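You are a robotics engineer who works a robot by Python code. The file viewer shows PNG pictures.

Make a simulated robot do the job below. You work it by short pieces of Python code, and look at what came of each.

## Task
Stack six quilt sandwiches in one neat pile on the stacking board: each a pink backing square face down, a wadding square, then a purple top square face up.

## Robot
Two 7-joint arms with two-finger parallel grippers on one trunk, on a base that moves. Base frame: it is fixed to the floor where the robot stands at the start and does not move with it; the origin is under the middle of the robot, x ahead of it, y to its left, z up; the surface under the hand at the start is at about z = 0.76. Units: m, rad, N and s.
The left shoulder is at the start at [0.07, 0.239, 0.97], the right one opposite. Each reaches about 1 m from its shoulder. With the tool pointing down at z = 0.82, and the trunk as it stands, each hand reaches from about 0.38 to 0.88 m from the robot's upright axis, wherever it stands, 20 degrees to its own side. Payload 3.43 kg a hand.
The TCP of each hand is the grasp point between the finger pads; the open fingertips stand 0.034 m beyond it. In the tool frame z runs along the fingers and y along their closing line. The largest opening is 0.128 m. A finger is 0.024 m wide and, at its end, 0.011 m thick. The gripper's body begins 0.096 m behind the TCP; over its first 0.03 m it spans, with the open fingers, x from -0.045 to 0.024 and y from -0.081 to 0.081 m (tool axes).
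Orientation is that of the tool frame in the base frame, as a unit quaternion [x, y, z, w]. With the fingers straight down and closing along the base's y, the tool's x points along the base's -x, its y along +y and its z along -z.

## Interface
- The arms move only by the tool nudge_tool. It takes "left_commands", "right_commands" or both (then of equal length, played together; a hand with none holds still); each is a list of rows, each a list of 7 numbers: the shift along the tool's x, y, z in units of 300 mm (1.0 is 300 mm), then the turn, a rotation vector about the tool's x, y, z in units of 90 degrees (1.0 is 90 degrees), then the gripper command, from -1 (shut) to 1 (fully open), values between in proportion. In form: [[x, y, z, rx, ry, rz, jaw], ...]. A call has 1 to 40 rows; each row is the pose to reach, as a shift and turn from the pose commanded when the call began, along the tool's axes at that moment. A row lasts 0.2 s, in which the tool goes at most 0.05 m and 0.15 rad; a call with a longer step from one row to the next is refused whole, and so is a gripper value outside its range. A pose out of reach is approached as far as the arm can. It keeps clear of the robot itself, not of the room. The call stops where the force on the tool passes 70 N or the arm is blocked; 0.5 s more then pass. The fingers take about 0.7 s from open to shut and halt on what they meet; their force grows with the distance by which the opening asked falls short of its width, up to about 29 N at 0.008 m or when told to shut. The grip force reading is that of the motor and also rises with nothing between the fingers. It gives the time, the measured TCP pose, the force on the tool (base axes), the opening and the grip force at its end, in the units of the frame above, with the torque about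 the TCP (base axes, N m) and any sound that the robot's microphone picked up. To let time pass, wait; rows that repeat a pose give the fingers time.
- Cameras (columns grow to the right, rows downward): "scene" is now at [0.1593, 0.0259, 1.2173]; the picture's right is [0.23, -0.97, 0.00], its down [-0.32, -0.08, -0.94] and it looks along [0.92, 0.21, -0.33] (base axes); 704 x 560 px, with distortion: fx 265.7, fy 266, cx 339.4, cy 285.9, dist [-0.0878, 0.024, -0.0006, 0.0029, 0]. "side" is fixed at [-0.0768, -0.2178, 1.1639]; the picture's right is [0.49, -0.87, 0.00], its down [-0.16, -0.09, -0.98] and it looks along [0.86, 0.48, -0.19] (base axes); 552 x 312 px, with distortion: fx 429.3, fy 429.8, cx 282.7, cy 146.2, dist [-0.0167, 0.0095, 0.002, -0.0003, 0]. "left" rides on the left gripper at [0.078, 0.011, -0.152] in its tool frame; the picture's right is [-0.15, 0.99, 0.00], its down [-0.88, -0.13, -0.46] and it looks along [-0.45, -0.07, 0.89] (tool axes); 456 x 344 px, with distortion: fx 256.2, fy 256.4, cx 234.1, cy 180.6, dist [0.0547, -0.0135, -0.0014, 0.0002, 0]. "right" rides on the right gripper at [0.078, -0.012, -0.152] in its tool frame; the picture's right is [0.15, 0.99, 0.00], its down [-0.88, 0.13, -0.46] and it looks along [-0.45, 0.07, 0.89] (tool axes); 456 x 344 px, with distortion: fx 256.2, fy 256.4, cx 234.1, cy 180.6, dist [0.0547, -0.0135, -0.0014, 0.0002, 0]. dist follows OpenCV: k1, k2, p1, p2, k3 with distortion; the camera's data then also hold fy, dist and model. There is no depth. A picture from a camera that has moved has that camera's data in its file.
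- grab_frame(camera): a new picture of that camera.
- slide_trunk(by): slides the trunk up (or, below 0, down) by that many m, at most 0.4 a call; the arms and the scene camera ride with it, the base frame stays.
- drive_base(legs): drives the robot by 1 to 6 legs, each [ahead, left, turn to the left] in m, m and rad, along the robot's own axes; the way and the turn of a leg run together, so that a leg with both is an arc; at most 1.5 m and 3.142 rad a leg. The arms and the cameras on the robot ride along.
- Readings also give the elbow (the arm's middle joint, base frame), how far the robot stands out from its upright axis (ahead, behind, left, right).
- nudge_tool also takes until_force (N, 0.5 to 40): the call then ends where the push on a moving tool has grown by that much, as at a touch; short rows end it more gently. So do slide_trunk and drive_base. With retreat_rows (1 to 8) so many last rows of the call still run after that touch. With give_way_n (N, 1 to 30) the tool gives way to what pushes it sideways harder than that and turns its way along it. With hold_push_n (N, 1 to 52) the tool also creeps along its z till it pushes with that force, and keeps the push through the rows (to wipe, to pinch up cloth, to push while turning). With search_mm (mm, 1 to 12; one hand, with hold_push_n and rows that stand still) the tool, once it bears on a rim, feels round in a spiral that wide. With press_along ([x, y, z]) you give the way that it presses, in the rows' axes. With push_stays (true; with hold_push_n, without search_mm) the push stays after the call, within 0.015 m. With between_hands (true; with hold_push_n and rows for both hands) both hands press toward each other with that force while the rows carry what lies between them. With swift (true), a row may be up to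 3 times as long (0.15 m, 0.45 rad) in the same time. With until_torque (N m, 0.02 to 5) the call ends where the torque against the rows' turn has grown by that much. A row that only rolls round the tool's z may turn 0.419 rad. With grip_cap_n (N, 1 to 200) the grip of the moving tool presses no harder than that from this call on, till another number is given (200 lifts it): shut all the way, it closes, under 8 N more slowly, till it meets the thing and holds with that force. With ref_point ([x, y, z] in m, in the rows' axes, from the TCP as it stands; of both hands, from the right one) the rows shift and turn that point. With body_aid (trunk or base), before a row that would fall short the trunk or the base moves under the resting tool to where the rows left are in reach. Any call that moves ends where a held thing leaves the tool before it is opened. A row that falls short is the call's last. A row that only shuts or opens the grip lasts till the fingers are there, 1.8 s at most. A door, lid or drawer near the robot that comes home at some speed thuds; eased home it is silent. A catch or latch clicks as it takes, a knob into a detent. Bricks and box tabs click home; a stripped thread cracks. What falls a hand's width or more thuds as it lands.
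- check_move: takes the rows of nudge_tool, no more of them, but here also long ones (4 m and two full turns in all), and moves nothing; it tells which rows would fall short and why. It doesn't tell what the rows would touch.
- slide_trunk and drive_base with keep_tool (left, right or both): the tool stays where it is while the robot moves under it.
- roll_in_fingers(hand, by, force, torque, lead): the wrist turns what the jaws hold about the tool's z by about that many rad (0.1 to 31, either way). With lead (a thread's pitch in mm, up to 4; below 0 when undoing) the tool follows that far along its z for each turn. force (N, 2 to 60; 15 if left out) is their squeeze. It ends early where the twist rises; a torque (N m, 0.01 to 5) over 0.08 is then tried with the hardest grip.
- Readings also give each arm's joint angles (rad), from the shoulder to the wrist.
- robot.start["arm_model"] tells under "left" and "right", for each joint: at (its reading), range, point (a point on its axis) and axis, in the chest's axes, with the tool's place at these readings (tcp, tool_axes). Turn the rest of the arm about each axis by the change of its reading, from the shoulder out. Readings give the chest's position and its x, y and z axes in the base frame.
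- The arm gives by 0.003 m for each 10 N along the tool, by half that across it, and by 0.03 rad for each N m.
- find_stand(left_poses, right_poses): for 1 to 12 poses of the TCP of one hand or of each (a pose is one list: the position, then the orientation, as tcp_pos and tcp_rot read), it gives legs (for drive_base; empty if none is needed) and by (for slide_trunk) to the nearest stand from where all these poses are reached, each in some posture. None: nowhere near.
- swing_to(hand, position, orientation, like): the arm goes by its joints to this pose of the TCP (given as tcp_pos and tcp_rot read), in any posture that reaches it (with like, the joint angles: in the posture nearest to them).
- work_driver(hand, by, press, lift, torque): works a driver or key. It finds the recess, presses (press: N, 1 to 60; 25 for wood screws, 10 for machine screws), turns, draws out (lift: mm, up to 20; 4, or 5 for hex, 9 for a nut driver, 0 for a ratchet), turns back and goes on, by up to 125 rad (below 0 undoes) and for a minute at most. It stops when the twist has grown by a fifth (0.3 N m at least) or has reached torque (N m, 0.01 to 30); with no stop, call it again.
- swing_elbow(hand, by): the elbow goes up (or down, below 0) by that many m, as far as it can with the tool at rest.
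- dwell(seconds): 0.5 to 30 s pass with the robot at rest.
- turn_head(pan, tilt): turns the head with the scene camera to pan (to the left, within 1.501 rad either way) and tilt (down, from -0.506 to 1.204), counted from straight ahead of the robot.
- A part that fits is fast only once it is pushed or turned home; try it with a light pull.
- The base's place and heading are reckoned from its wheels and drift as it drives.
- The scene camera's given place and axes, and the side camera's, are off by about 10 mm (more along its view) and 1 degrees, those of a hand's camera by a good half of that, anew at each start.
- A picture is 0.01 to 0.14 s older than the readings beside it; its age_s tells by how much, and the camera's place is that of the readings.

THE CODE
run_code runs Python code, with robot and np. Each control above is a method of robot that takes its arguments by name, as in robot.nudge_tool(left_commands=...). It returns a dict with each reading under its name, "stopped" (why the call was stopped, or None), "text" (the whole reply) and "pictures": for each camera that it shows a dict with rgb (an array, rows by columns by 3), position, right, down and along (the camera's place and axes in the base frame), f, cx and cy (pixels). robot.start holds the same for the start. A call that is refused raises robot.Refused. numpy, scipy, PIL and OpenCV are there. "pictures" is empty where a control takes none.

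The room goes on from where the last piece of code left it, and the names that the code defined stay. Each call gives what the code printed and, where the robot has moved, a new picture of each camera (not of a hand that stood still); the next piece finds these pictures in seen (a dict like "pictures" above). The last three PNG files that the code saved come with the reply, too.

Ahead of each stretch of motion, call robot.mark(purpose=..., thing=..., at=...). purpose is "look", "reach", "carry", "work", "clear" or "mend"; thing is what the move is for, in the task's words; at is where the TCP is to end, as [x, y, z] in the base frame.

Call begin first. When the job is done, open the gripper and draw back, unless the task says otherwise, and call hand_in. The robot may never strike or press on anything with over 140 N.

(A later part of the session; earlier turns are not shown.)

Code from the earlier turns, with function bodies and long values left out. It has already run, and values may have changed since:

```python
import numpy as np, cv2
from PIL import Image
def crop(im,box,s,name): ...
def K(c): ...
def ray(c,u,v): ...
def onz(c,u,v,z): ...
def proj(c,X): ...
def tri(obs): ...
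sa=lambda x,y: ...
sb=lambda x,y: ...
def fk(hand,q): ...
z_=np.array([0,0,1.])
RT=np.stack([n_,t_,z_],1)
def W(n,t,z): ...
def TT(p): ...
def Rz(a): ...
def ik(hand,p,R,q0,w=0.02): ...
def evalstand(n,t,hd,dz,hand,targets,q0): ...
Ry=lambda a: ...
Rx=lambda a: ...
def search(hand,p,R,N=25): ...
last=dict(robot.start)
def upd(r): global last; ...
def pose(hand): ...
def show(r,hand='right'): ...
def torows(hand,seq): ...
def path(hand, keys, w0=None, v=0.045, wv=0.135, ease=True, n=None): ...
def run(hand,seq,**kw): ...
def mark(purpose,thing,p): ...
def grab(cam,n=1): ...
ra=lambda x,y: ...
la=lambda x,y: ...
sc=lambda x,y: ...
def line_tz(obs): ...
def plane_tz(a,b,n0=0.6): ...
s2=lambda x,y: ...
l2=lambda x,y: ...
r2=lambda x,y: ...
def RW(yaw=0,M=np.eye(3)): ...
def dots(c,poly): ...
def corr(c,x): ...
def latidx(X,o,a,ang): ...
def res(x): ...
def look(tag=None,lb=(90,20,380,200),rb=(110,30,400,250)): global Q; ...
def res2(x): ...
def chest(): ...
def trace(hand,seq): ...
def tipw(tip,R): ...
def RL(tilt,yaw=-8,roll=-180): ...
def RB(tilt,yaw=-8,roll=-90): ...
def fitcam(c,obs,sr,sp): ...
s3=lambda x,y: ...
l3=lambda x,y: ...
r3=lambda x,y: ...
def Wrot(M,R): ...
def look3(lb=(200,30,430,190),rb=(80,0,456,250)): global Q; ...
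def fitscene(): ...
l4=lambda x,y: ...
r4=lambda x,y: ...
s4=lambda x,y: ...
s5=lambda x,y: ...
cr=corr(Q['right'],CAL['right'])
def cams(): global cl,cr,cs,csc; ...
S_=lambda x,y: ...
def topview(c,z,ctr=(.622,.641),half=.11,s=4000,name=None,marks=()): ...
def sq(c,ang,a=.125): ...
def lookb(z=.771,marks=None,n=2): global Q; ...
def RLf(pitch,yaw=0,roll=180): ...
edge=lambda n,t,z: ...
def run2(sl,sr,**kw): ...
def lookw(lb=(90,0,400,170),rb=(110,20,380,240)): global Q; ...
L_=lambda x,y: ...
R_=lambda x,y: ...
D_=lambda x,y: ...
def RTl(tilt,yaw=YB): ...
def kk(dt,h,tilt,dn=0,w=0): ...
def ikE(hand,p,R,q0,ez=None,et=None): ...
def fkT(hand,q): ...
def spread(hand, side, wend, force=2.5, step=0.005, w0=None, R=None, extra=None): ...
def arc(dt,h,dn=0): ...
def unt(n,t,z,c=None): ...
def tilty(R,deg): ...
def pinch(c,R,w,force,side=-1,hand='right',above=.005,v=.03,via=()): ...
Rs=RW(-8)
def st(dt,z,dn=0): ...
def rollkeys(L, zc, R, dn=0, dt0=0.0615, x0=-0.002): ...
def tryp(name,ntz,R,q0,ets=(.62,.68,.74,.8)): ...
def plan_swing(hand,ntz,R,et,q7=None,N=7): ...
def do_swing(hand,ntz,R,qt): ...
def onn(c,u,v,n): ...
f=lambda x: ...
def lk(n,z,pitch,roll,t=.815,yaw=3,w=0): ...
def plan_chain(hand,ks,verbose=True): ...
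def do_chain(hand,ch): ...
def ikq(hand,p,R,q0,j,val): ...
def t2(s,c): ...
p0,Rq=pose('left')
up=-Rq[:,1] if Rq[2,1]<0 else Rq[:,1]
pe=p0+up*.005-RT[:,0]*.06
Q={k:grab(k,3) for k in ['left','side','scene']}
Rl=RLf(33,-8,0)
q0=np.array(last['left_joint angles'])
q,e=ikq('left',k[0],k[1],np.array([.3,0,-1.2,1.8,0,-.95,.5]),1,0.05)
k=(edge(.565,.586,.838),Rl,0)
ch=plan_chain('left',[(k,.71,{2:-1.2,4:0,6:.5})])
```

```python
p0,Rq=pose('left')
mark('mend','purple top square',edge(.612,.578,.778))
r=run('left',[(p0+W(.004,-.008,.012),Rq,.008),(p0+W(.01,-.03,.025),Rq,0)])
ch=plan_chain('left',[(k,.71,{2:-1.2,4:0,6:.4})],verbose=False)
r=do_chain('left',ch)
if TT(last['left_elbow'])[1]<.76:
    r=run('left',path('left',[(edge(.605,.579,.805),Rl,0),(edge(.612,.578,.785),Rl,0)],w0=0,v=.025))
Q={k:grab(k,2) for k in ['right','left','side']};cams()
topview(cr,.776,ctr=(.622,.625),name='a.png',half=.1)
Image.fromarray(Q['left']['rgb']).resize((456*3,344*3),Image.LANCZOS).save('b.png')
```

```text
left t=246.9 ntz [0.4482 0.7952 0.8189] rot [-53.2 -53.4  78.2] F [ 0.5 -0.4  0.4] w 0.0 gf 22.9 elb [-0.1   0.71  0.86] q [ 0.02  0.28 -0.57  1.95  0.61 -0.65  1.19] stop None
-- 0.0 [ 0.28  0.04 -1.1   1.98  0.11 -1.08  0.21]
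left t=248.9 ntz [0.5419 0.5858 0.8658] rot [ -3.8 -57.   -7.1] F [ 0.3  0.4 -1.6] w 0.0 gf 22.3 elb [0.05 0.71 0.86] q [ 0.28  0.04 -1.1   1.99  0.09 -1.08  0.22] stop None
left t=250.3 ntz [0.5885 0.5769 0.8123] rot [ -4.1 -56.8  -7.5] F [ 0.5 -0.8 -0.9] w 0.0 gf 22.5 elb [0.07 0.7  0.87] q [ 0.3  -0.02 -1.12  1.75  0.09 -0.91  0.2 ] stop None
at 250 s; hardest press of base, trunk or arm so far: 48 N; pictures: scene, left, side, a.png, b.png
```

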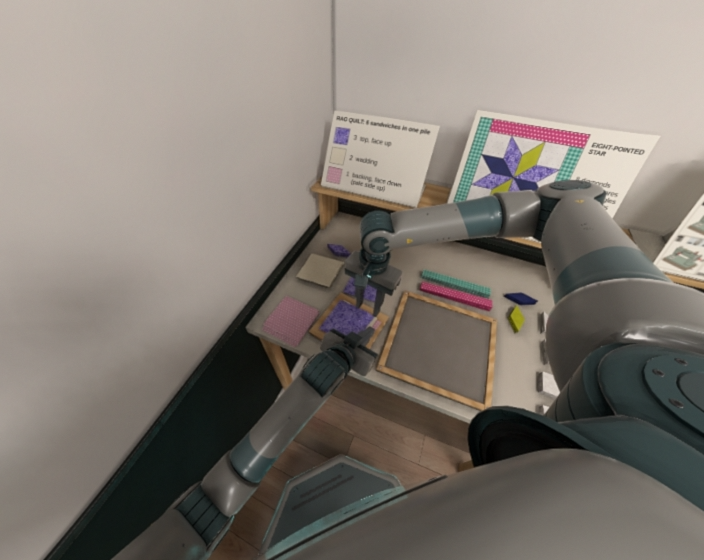

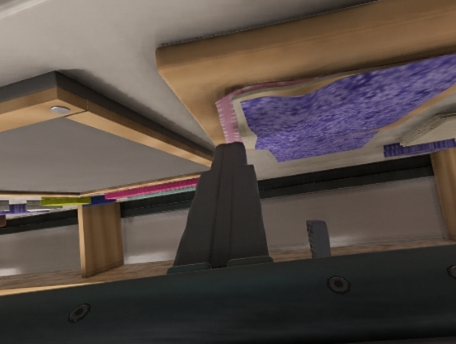

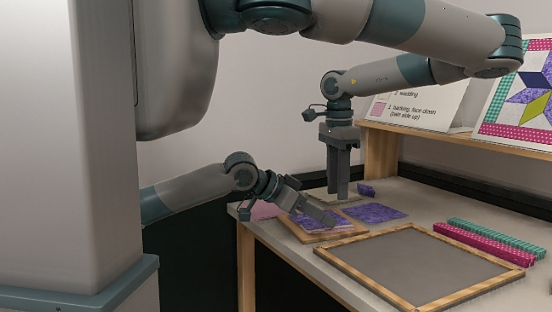

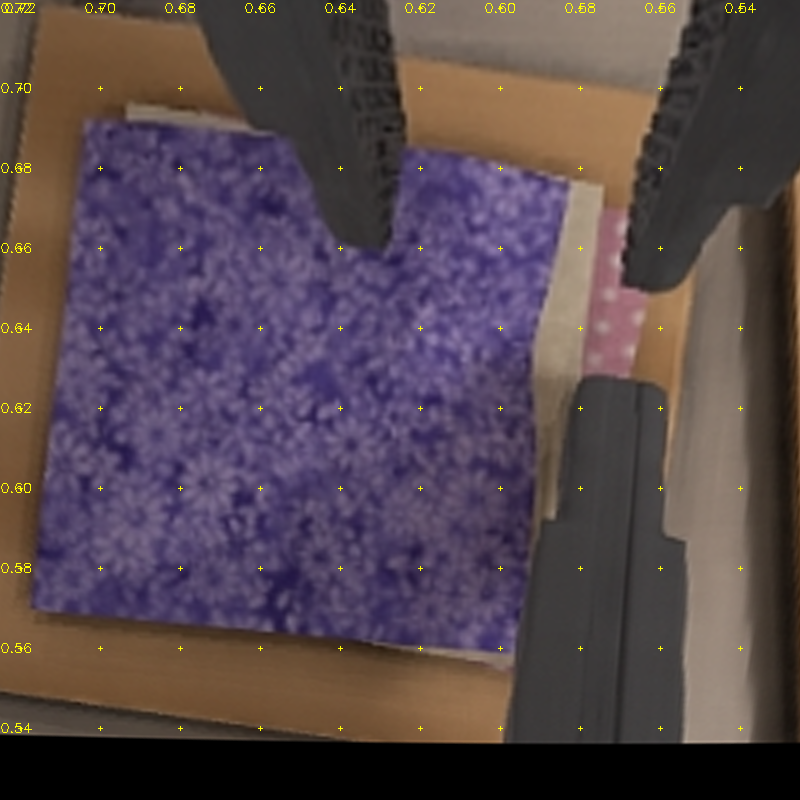

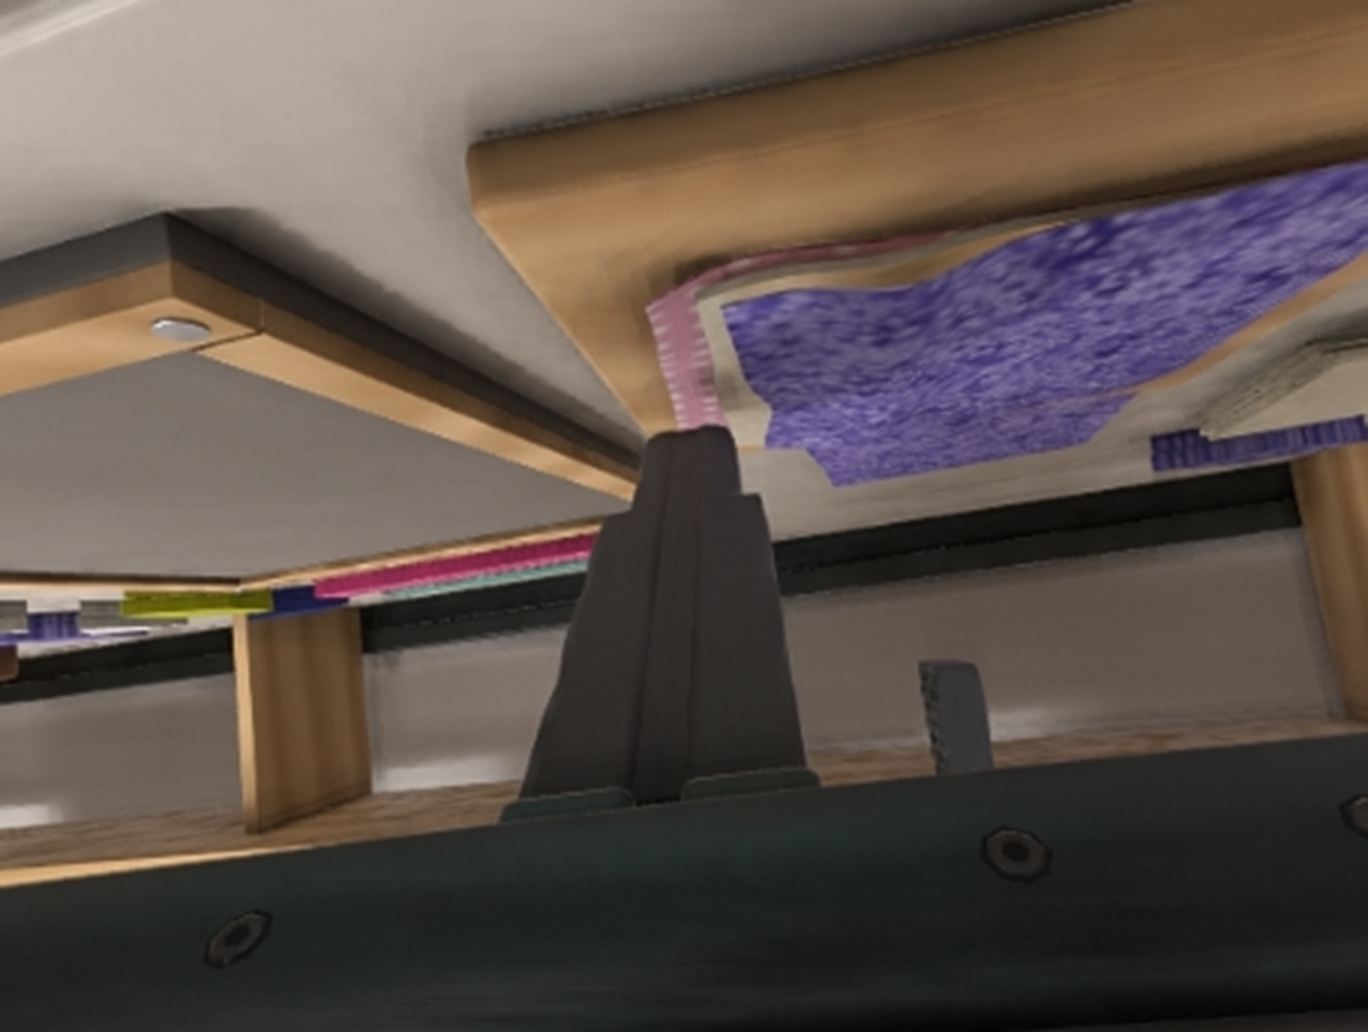

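```python
r=run('left',[(edge(.612,.5835,.784),Rl,0),(edge(.612,.5835,.772),Rl,0)],until_force=1.5)
pl,Rq=pose('left')
r=run('left',[(pl,Rq,0)]*2,hold_push_n=5,press_along=(Rq.T@-z_).tolist(),push_stays=True)
mark('mend','purple top square',W(.622,.628,.811))
r=run('right',path('right',[(W(.626,.628,.855),Rs,.04),(W(.622,.628,.828),Rs,.04)],v=.03))
Q={k:grab(k,2) for k in ['right','left','side']};cams()
topview(cr,.778,ctr=(.622,.625),name='a.png',half=.1)
Image.fromarray(Q['left']['rgb']).rotate(180).crop((20,120,320,320)).resize((1200,800),Image.LANCZOS).save('b.png')
```

```text
left t=251.9 ntz [0.5903 0.585  0.8027] rot [ -4.1 -56.8  -7.5] F [ 0.4 -1.2  1.6] w 0.0 gf 22.8 elb [0.07 0.7  0.87] q [ 0.3  -0.01 -1.11  1.72  0.11 -0.87  0.19] stop stopped in row 2 (left hand): the force on the tool changed by as much as was asked; the commanded pose now lies on the row's line, as far along as the tool got
left t=252.5 ntz [0.5904 0.5848 0.8024] rot [ -4.1 -56.9  -7.6] F [-0.9 -0.4  3.2] w 0.0 gf 22.9 elb [0.07 0.7  0.87] q [ 0.3  -0.01 -1.11  1.72  0.11 -0.87  0.19] stop None
right t=253.8 ntz [0.6232 0.6273 0.8279] rot [ 0.1  0.  -8. ] F [ 0.2 -0.3 -0.1] w 0.0406 gf 0.0 elb [0.74 0.33 1.17] q [ 1.22  0.88 -1.7   1.98 -1.95  1.3  -0.96] stop None
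at 254 s; hardest press of base, trunk or arm so far: 48 N; pictures: scene, right, left, side, a.png, b.png
```

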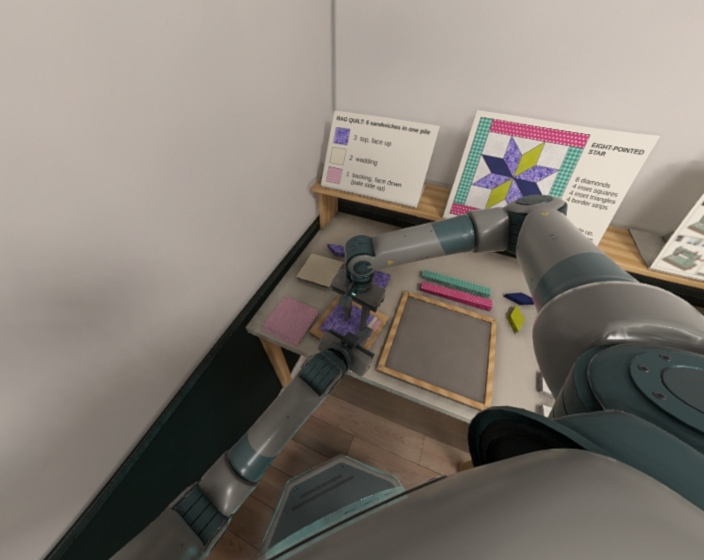

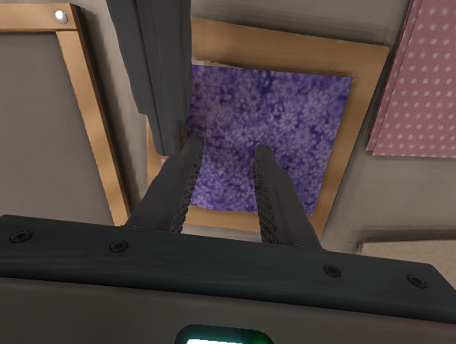

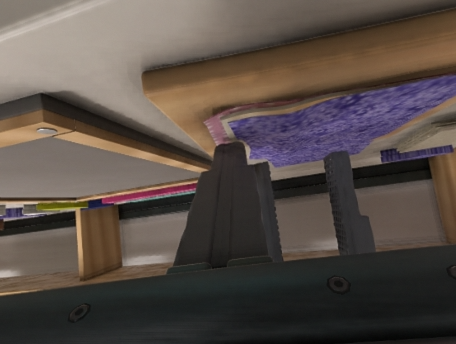

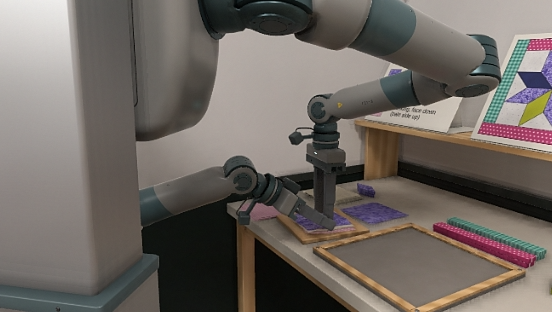

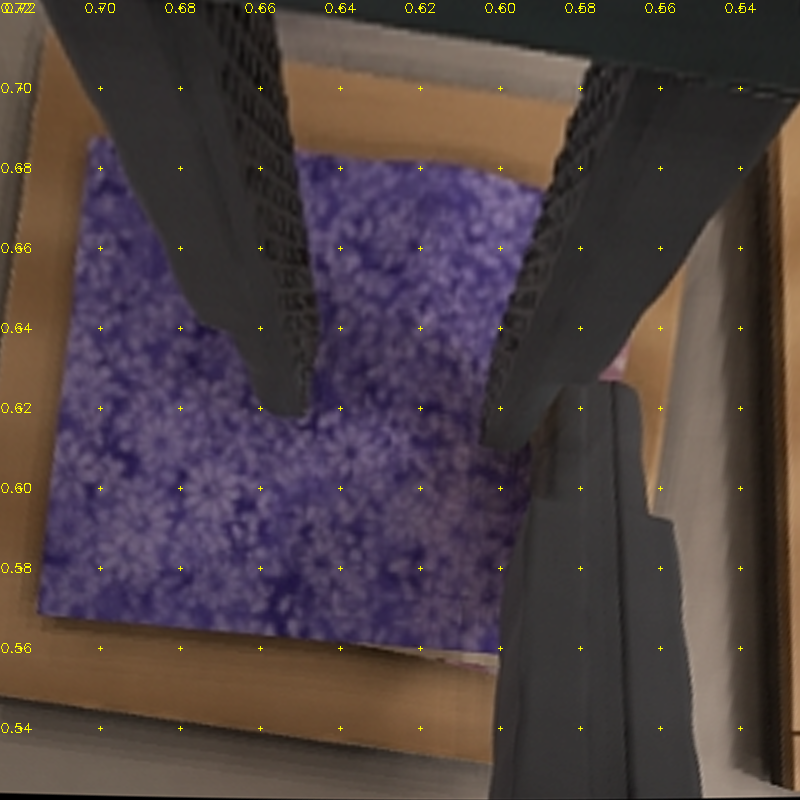

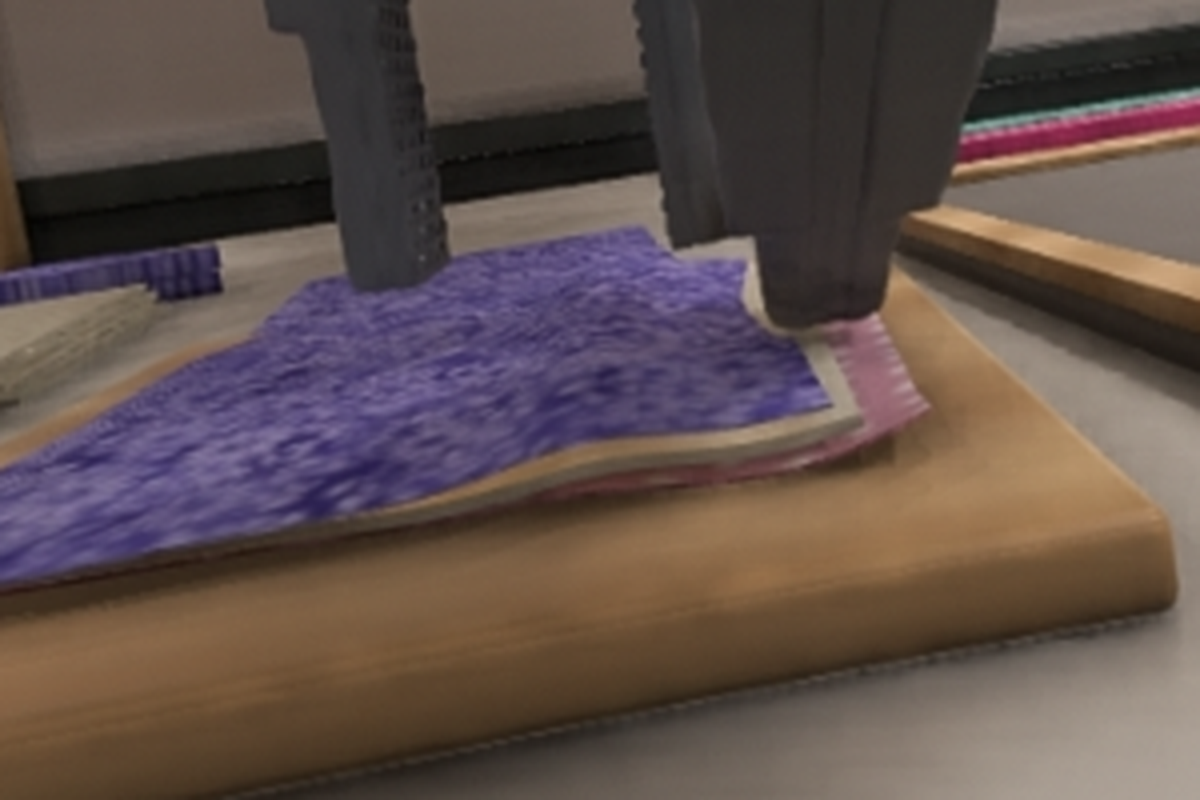

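```python
def close_asym(R,w,force,side=-1,hand='right',xy=None,wend=0):
    p0,_=pose(hand);y=R[:,1]
    if xy is not None: p0=np.r_[xy[:2],p0[2]]
    n=int(np.ceil((w-.006)/.0055));ws=list(np.linspace(w,.006,n+1))+[0]
    sh=[-side*(w-max(x,.003))/2 for x in ws];sh=sh[1:]+[sh[-1]+.0005*-side]
    return run(hand,[(p0+y*s,R,x) for s,x in zip(sh,ws) if x>=wend],hold_push_n=force)
pe=W(.622,.629,.8105)
r=run('right',[(pe+z_*.008,Rs,.04),(pe-z_*.005,Rs,.04)],until_force=1.5)
assert r['stopped'] and r['right_tcp_pos'][2]<.8135
r=close_asym(Rs,.04,3,xy=pe)
Q={k:grab(k,2) for k in ['right','left','side']};cams()
topview(cr,.777,ctr=(.622,.635),name='a.png',half=.1)
Image.fromarray(Q['left']['rgb']).rotate(180).crop((0,120,300,320)).resize((1200,800),Image.LANCZOS).save('b.png')
```

```text
right t=255.4 ntz [0.6214 0.6286 0.8127] rot [ 0.2  0.1 -8. ] F [-0.8  0.4  1.4] w 0.0406 gf 0.0 elb [0.74 0.33 1.16] q [ 1.19  0.87 -1.71  1.96 -1.97  1.28 -0.96] stop stopped in row 2 (right hand): the force on the tool changed by as much as was asked; the commanded pose now lies on the row's line, as far along as the tool got
right t=257.6 ntz [0.6257 0.6482 0.8111] rot [-0.6 -0.  -8. ] F [ 0.1 -2.   4.4] w 0.0075 gf 21.5 elb [0.74 0.35 1.16] q [ 1.2   0.82 -1.7   1.9  -1.95  1.29 -0.98] stop None
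at 258 s; hardest press of base, trunk or arm so far: 48 N; pictures: scene, right, side, a.png, b.png
```

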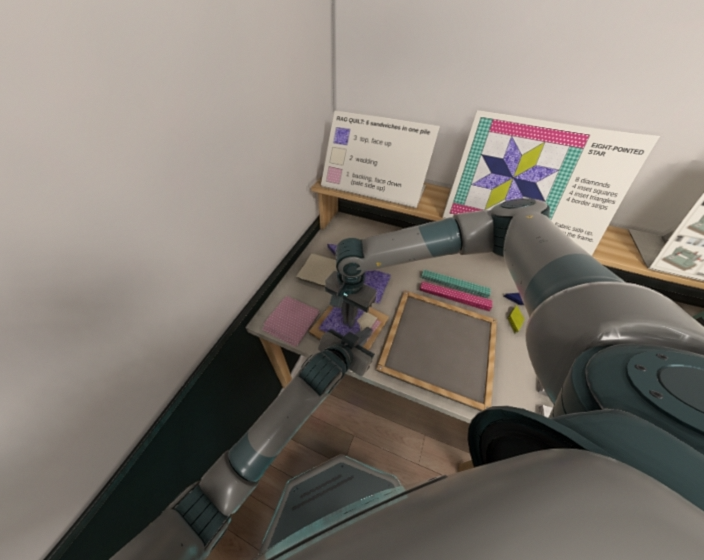

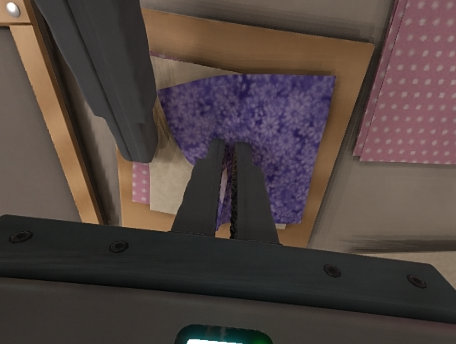

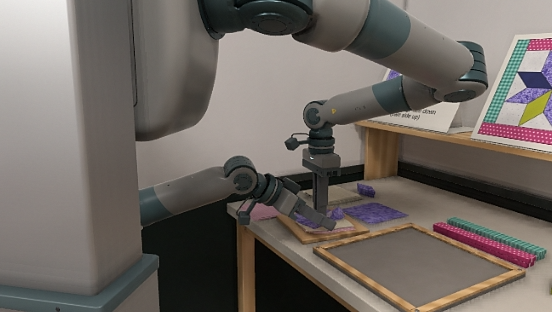

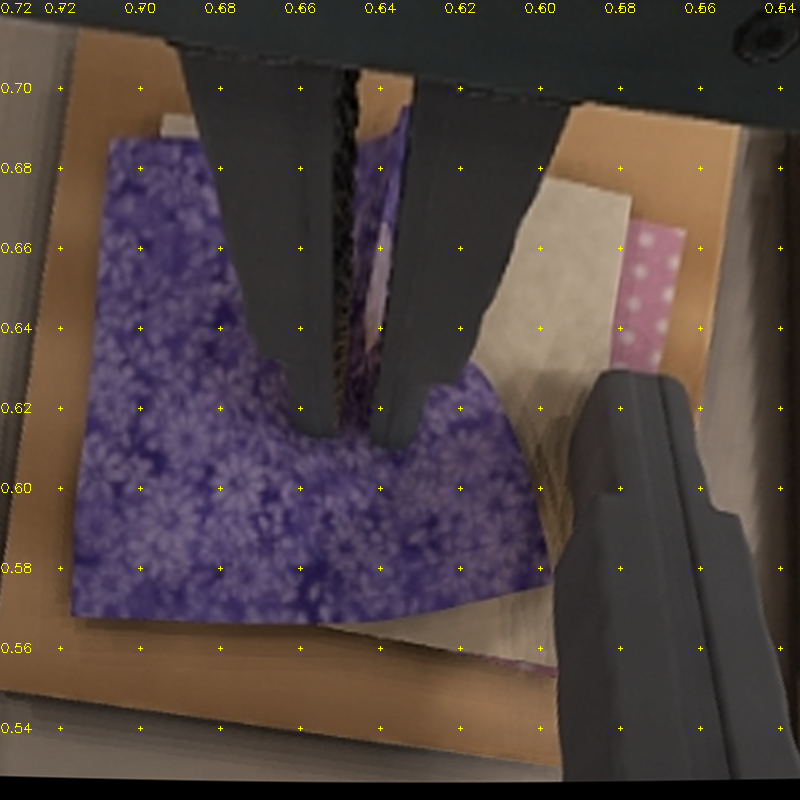

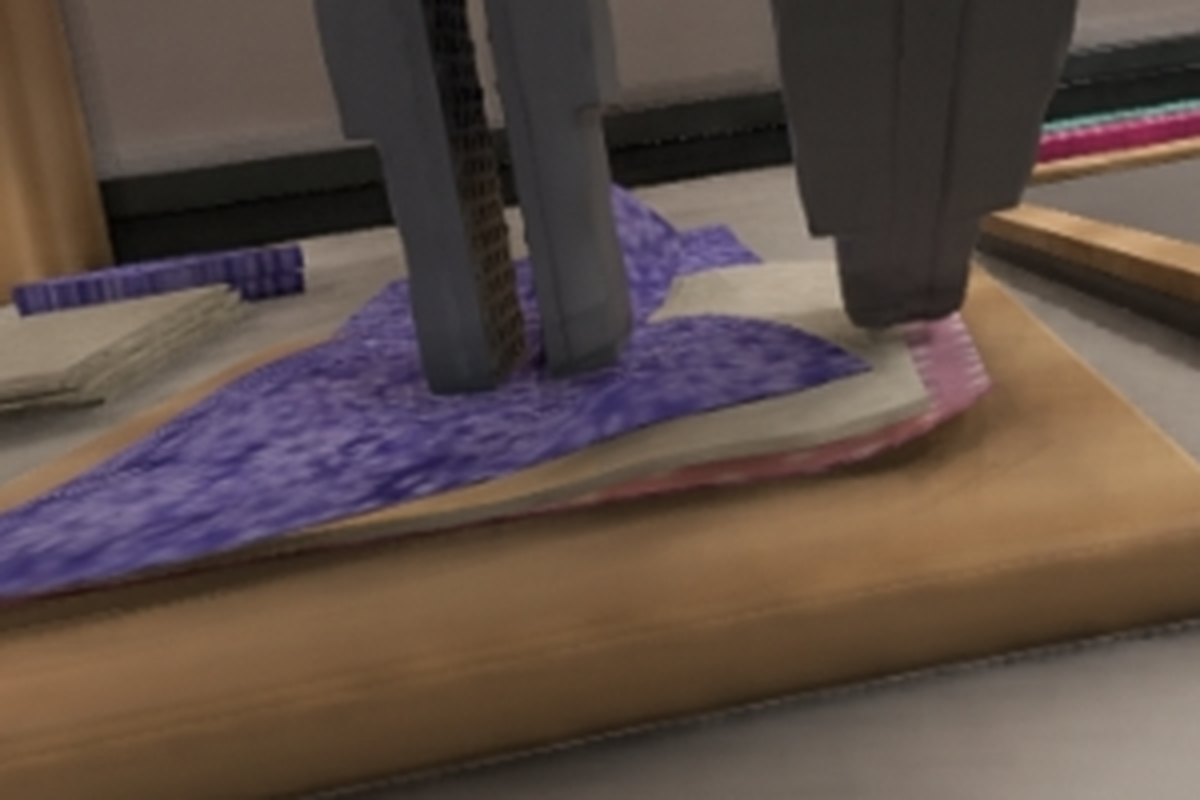

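```python
print(r['text'][-500:])
Q={k:grab(k,4) for k in ['right','left','side','scene']};cams()
crop(Q['side']['rgb'],(290,185,370,245),14,'a.png');crop(Q['right']['rgb'],(140,60,345,245),6,'b.png');crop(Q['scene']['rgb'],(310,285,400,360),12,'c.png')
```

```text
-1.702, 1.897, -1.948, 1.292, -0.979]
right_elbow: [0.808, -0.0953, 1.1563]
right joints allow a turn about the tool's z of: [4.363, -2.094]
trunk travel left (down, up): [-0.753, 0.187]
robot x, y, heading: [0.2996, 0.3002, 0.322]
stands out: [0.591, 0.299, 0.307, 0.608]
chest position: [0.3004, 0.2958, 1.272]
chest axes: [[0.9496, 0.3135, -0.0024], [-0.3135, 0.9496, 0.0014], [0.0027, -0.0005, 1.0]]
head pan, tilt: [-0.452, 0.848]
hardest press of base, trunk or arm so far: 48 N
stops so far: 2
at 258 s; hardest press of base, trunk or arm so far: 48 N; pictures: a.png, b.png, c.png
```

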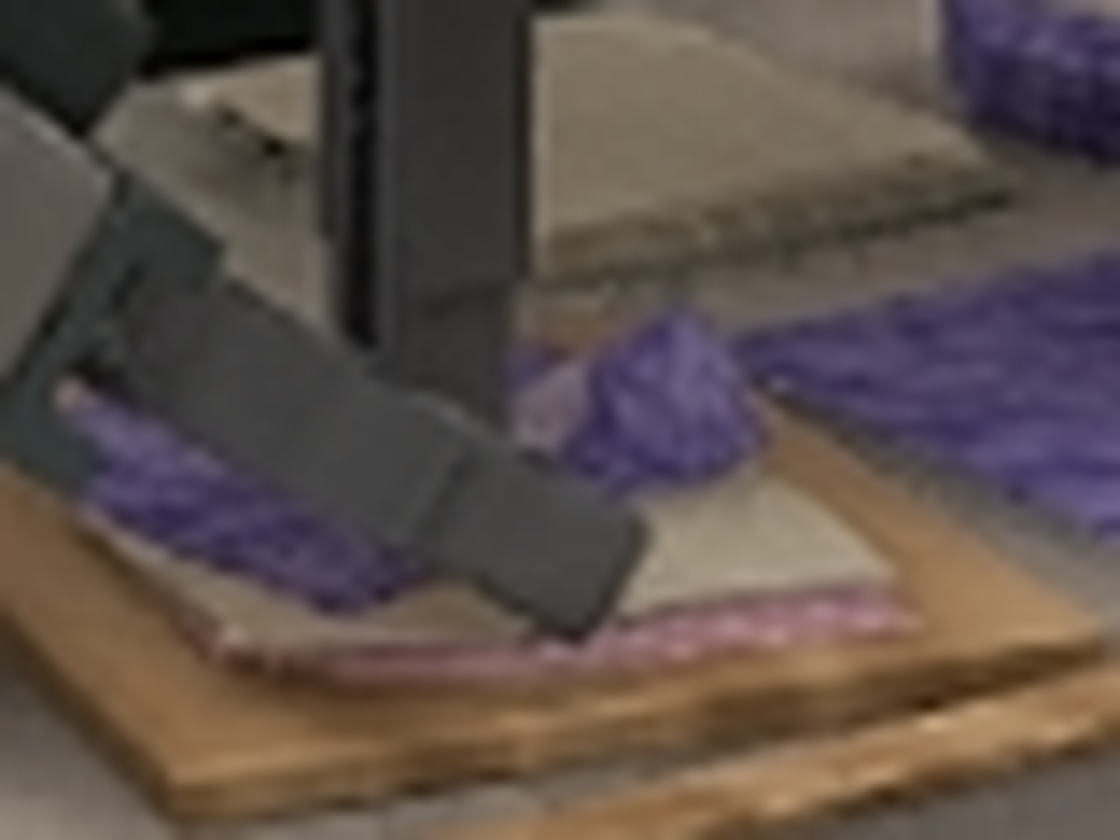

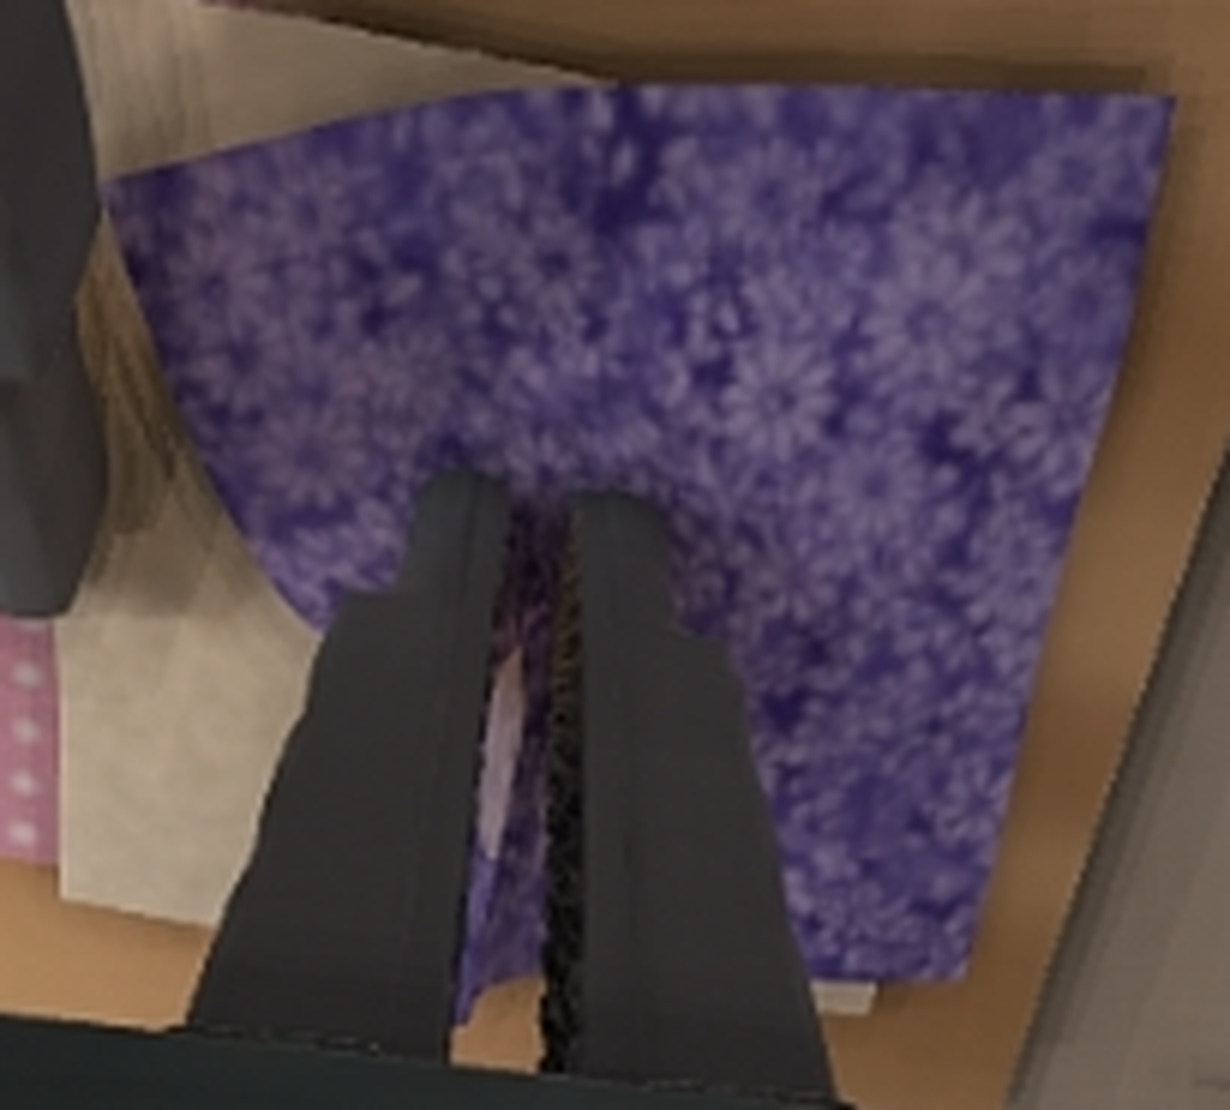

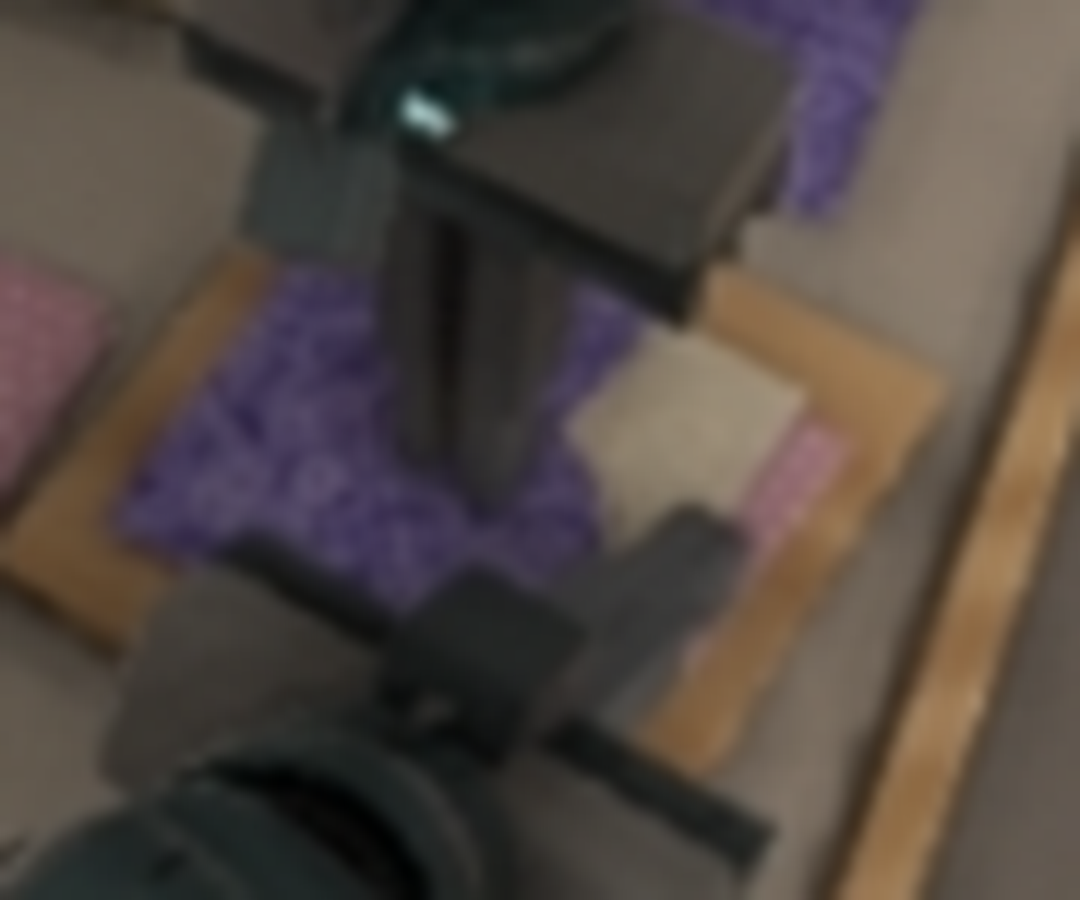

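```python
p0,_=pose('right');T0=TT(p0);R2=RW(-10)
mark('mend','purple top square',arc(-.019,.002))
r=run('right',path('right',[(arc(-.001,.012),Rs,0),(arc(-.012,.012),RW(-9),0),(arc(-.019,.005),R2,0)],w0=0,v=.009))
Q={k:grab(k,2) for k in ['right','left','side']};cams()
topview(cr,.777,ctr=(.622,.635),name='a.png',half=.1)
Image.fromarray(Q['left']['rgb']).rotate(180).crop((0,120,300,320)).resize((1200,800),Image.LANCZOS).save('b.png');crop(Q['side']['rgb'],(290,185,370,245),14,'c.png')
```

```text
right t=259.2 ntz [0.6208 0.6294 0.8147] rot [ 0.3  0.1 -9.7] F [0.  0.9 0.1] w 0.0074 gf 21.2 elb [0.74 0.33 1.16] q [ 1.19  0.87 -1.7   1.96 -1.97  1.29 -0.93] stop None
at 259 s; hardest press of base, trunk or arm so far: 48 N; pictures: scene, right, side, a.png, b.png, c.png
```

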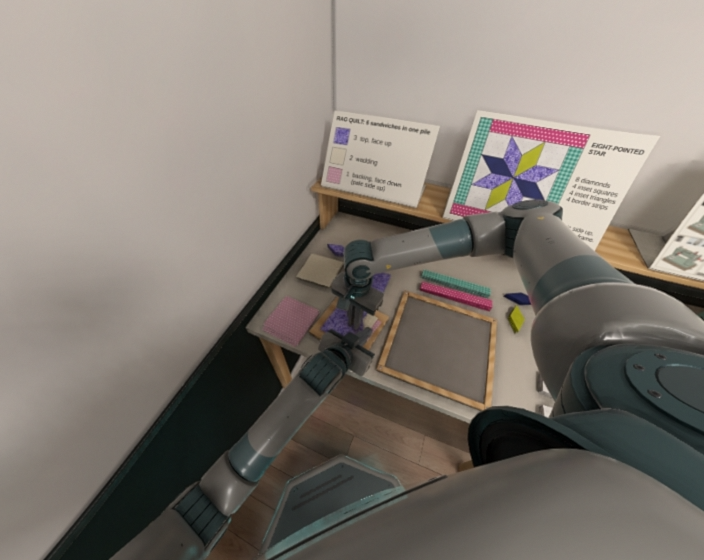

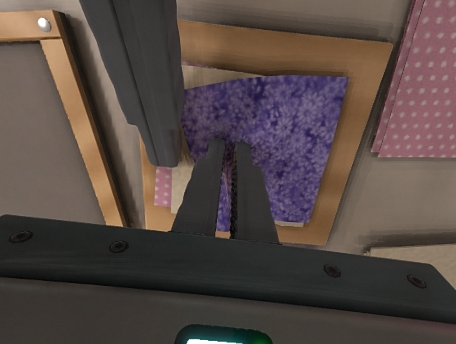

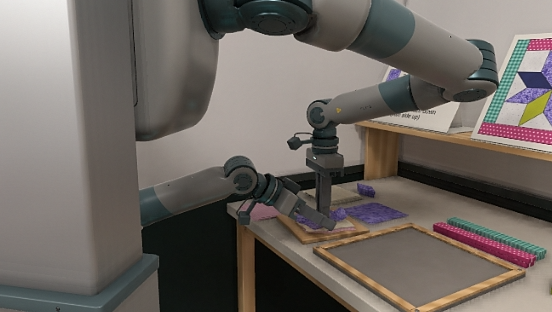

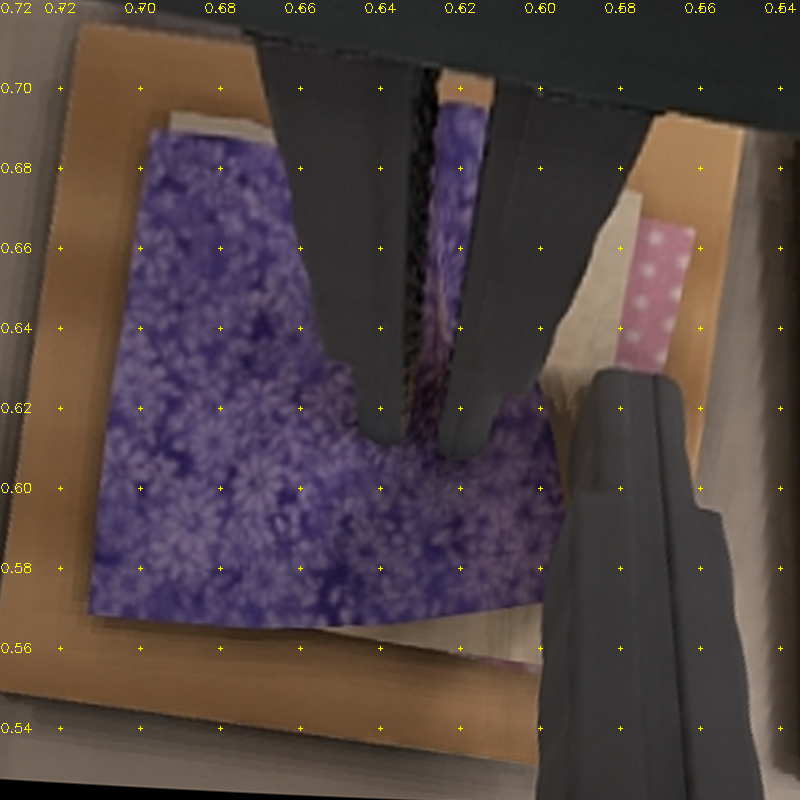

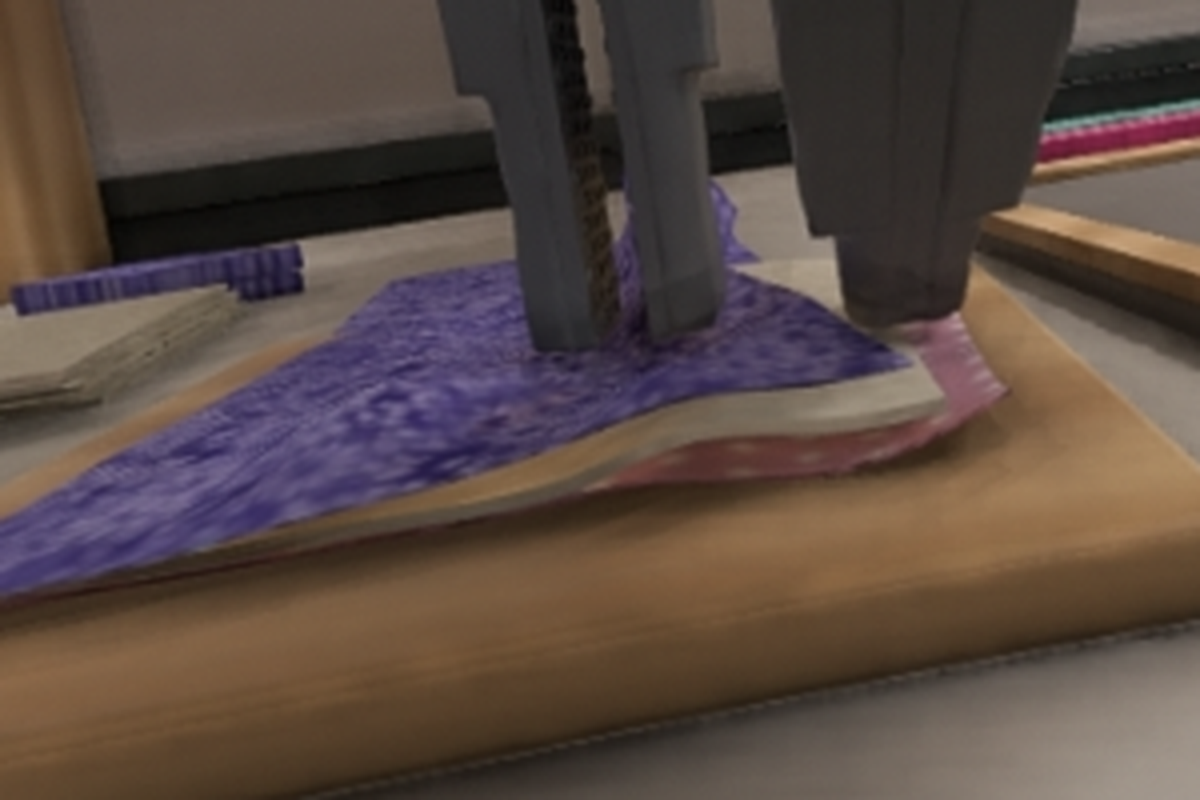

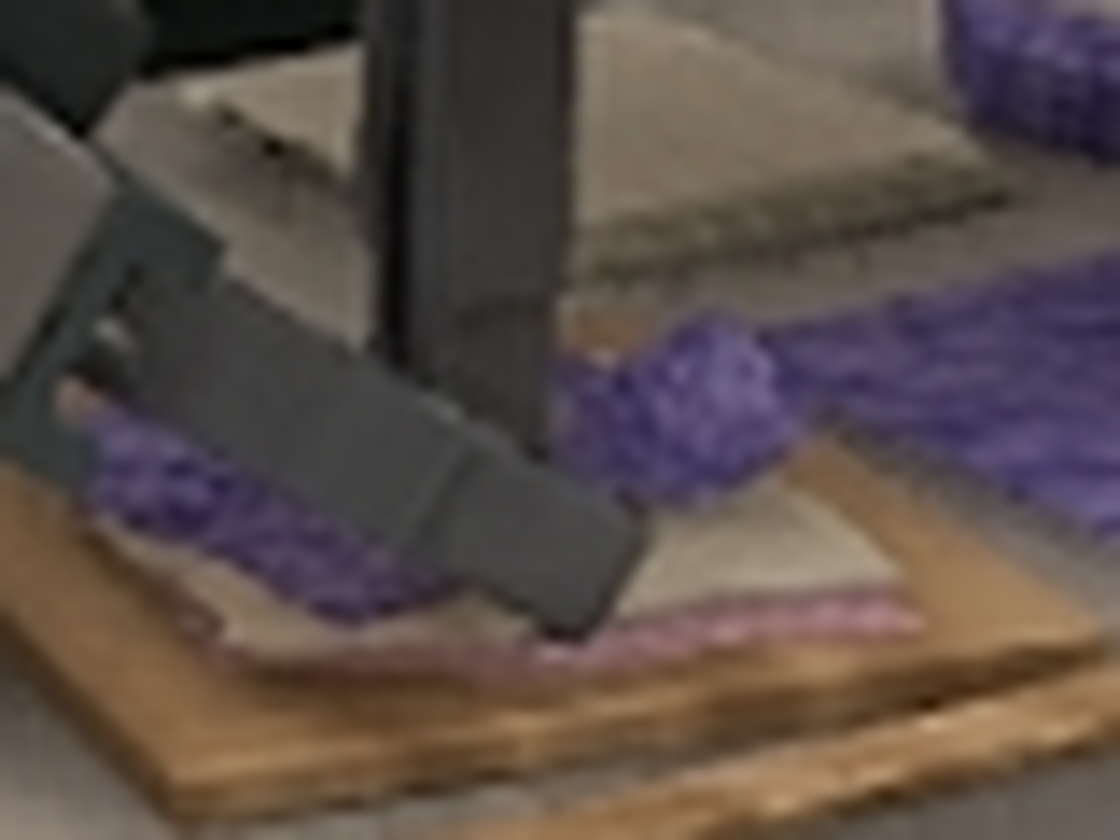

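```python
r=run('right',[(arc(-.022,.009),R2,0),(arc(-.026,.008),R2,0),(arc(-.027,.005),R2,0)])
pl,Rq=pose('left')
mark('mend','purple top square',edge(.607,.688,.778))
seq=path('left',[(edge(.595,.583,.80),Rl,0),(edge(.555,.60,.815),Rl,0),(edge(.555,.67,.815),Rl,0),(edge(.60,.688,.797),Rl,0),(edge(.607,.688,.785),Rl,0)],w0=0,v=.03);trace('left',seq)
Q={k:grab(k,2) for k in ['right','left','side']};cams()
topview(cr,.777,ctr=(.622,.635),name='a.png',half=.1)
Image.fromarray(Q['left']['rgb']).rotate(180).crop((0,120,300,320)).resize((1200,800),Image.LANCZOS).save('b.png')
```

```text
right t=260.4 ntz [0.6223 0.6213 0.8163] rot [ -0.1  -0.  -10.5] F [ 0.2 -0.3  0.1] w 0.0075 gf 21.4 elb [0.74 0.32 1.16] q [ 1.19  0.88 -1.7   1.98 -1.97  1.3  -0.92] stop None
0 0.0 [ 0.29 -0.   -1.11  1.77  0.11 -0.92  0.2 ] elb [0.07 0.7  0.87] wr [0.39 0.61 0.95]
3 0.0 [ 0.29  0.12 -1.08  1.96  0.16 -0.99  0.2 ] elb [0.03 0.73 0.87] wr [0.34 0.64 0.97]
6 0.0 [ 0.4   0.17 -1.04  1.86  0.32 -0.91  0.15] elb [0.04 0.78 0.89] wr [0.36 0.71 0.96]
8 0.0 [ 0.43  0.12 -1.05  1.72  0.34 -0.82  0.12] elb [0.06 0.78 0.89] wr [0.39 0.72 0.94]
at 261 s; hardest press of base, trunk or arm so far: 48 N; pictures: scene, right, side, a.png, b.png
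```

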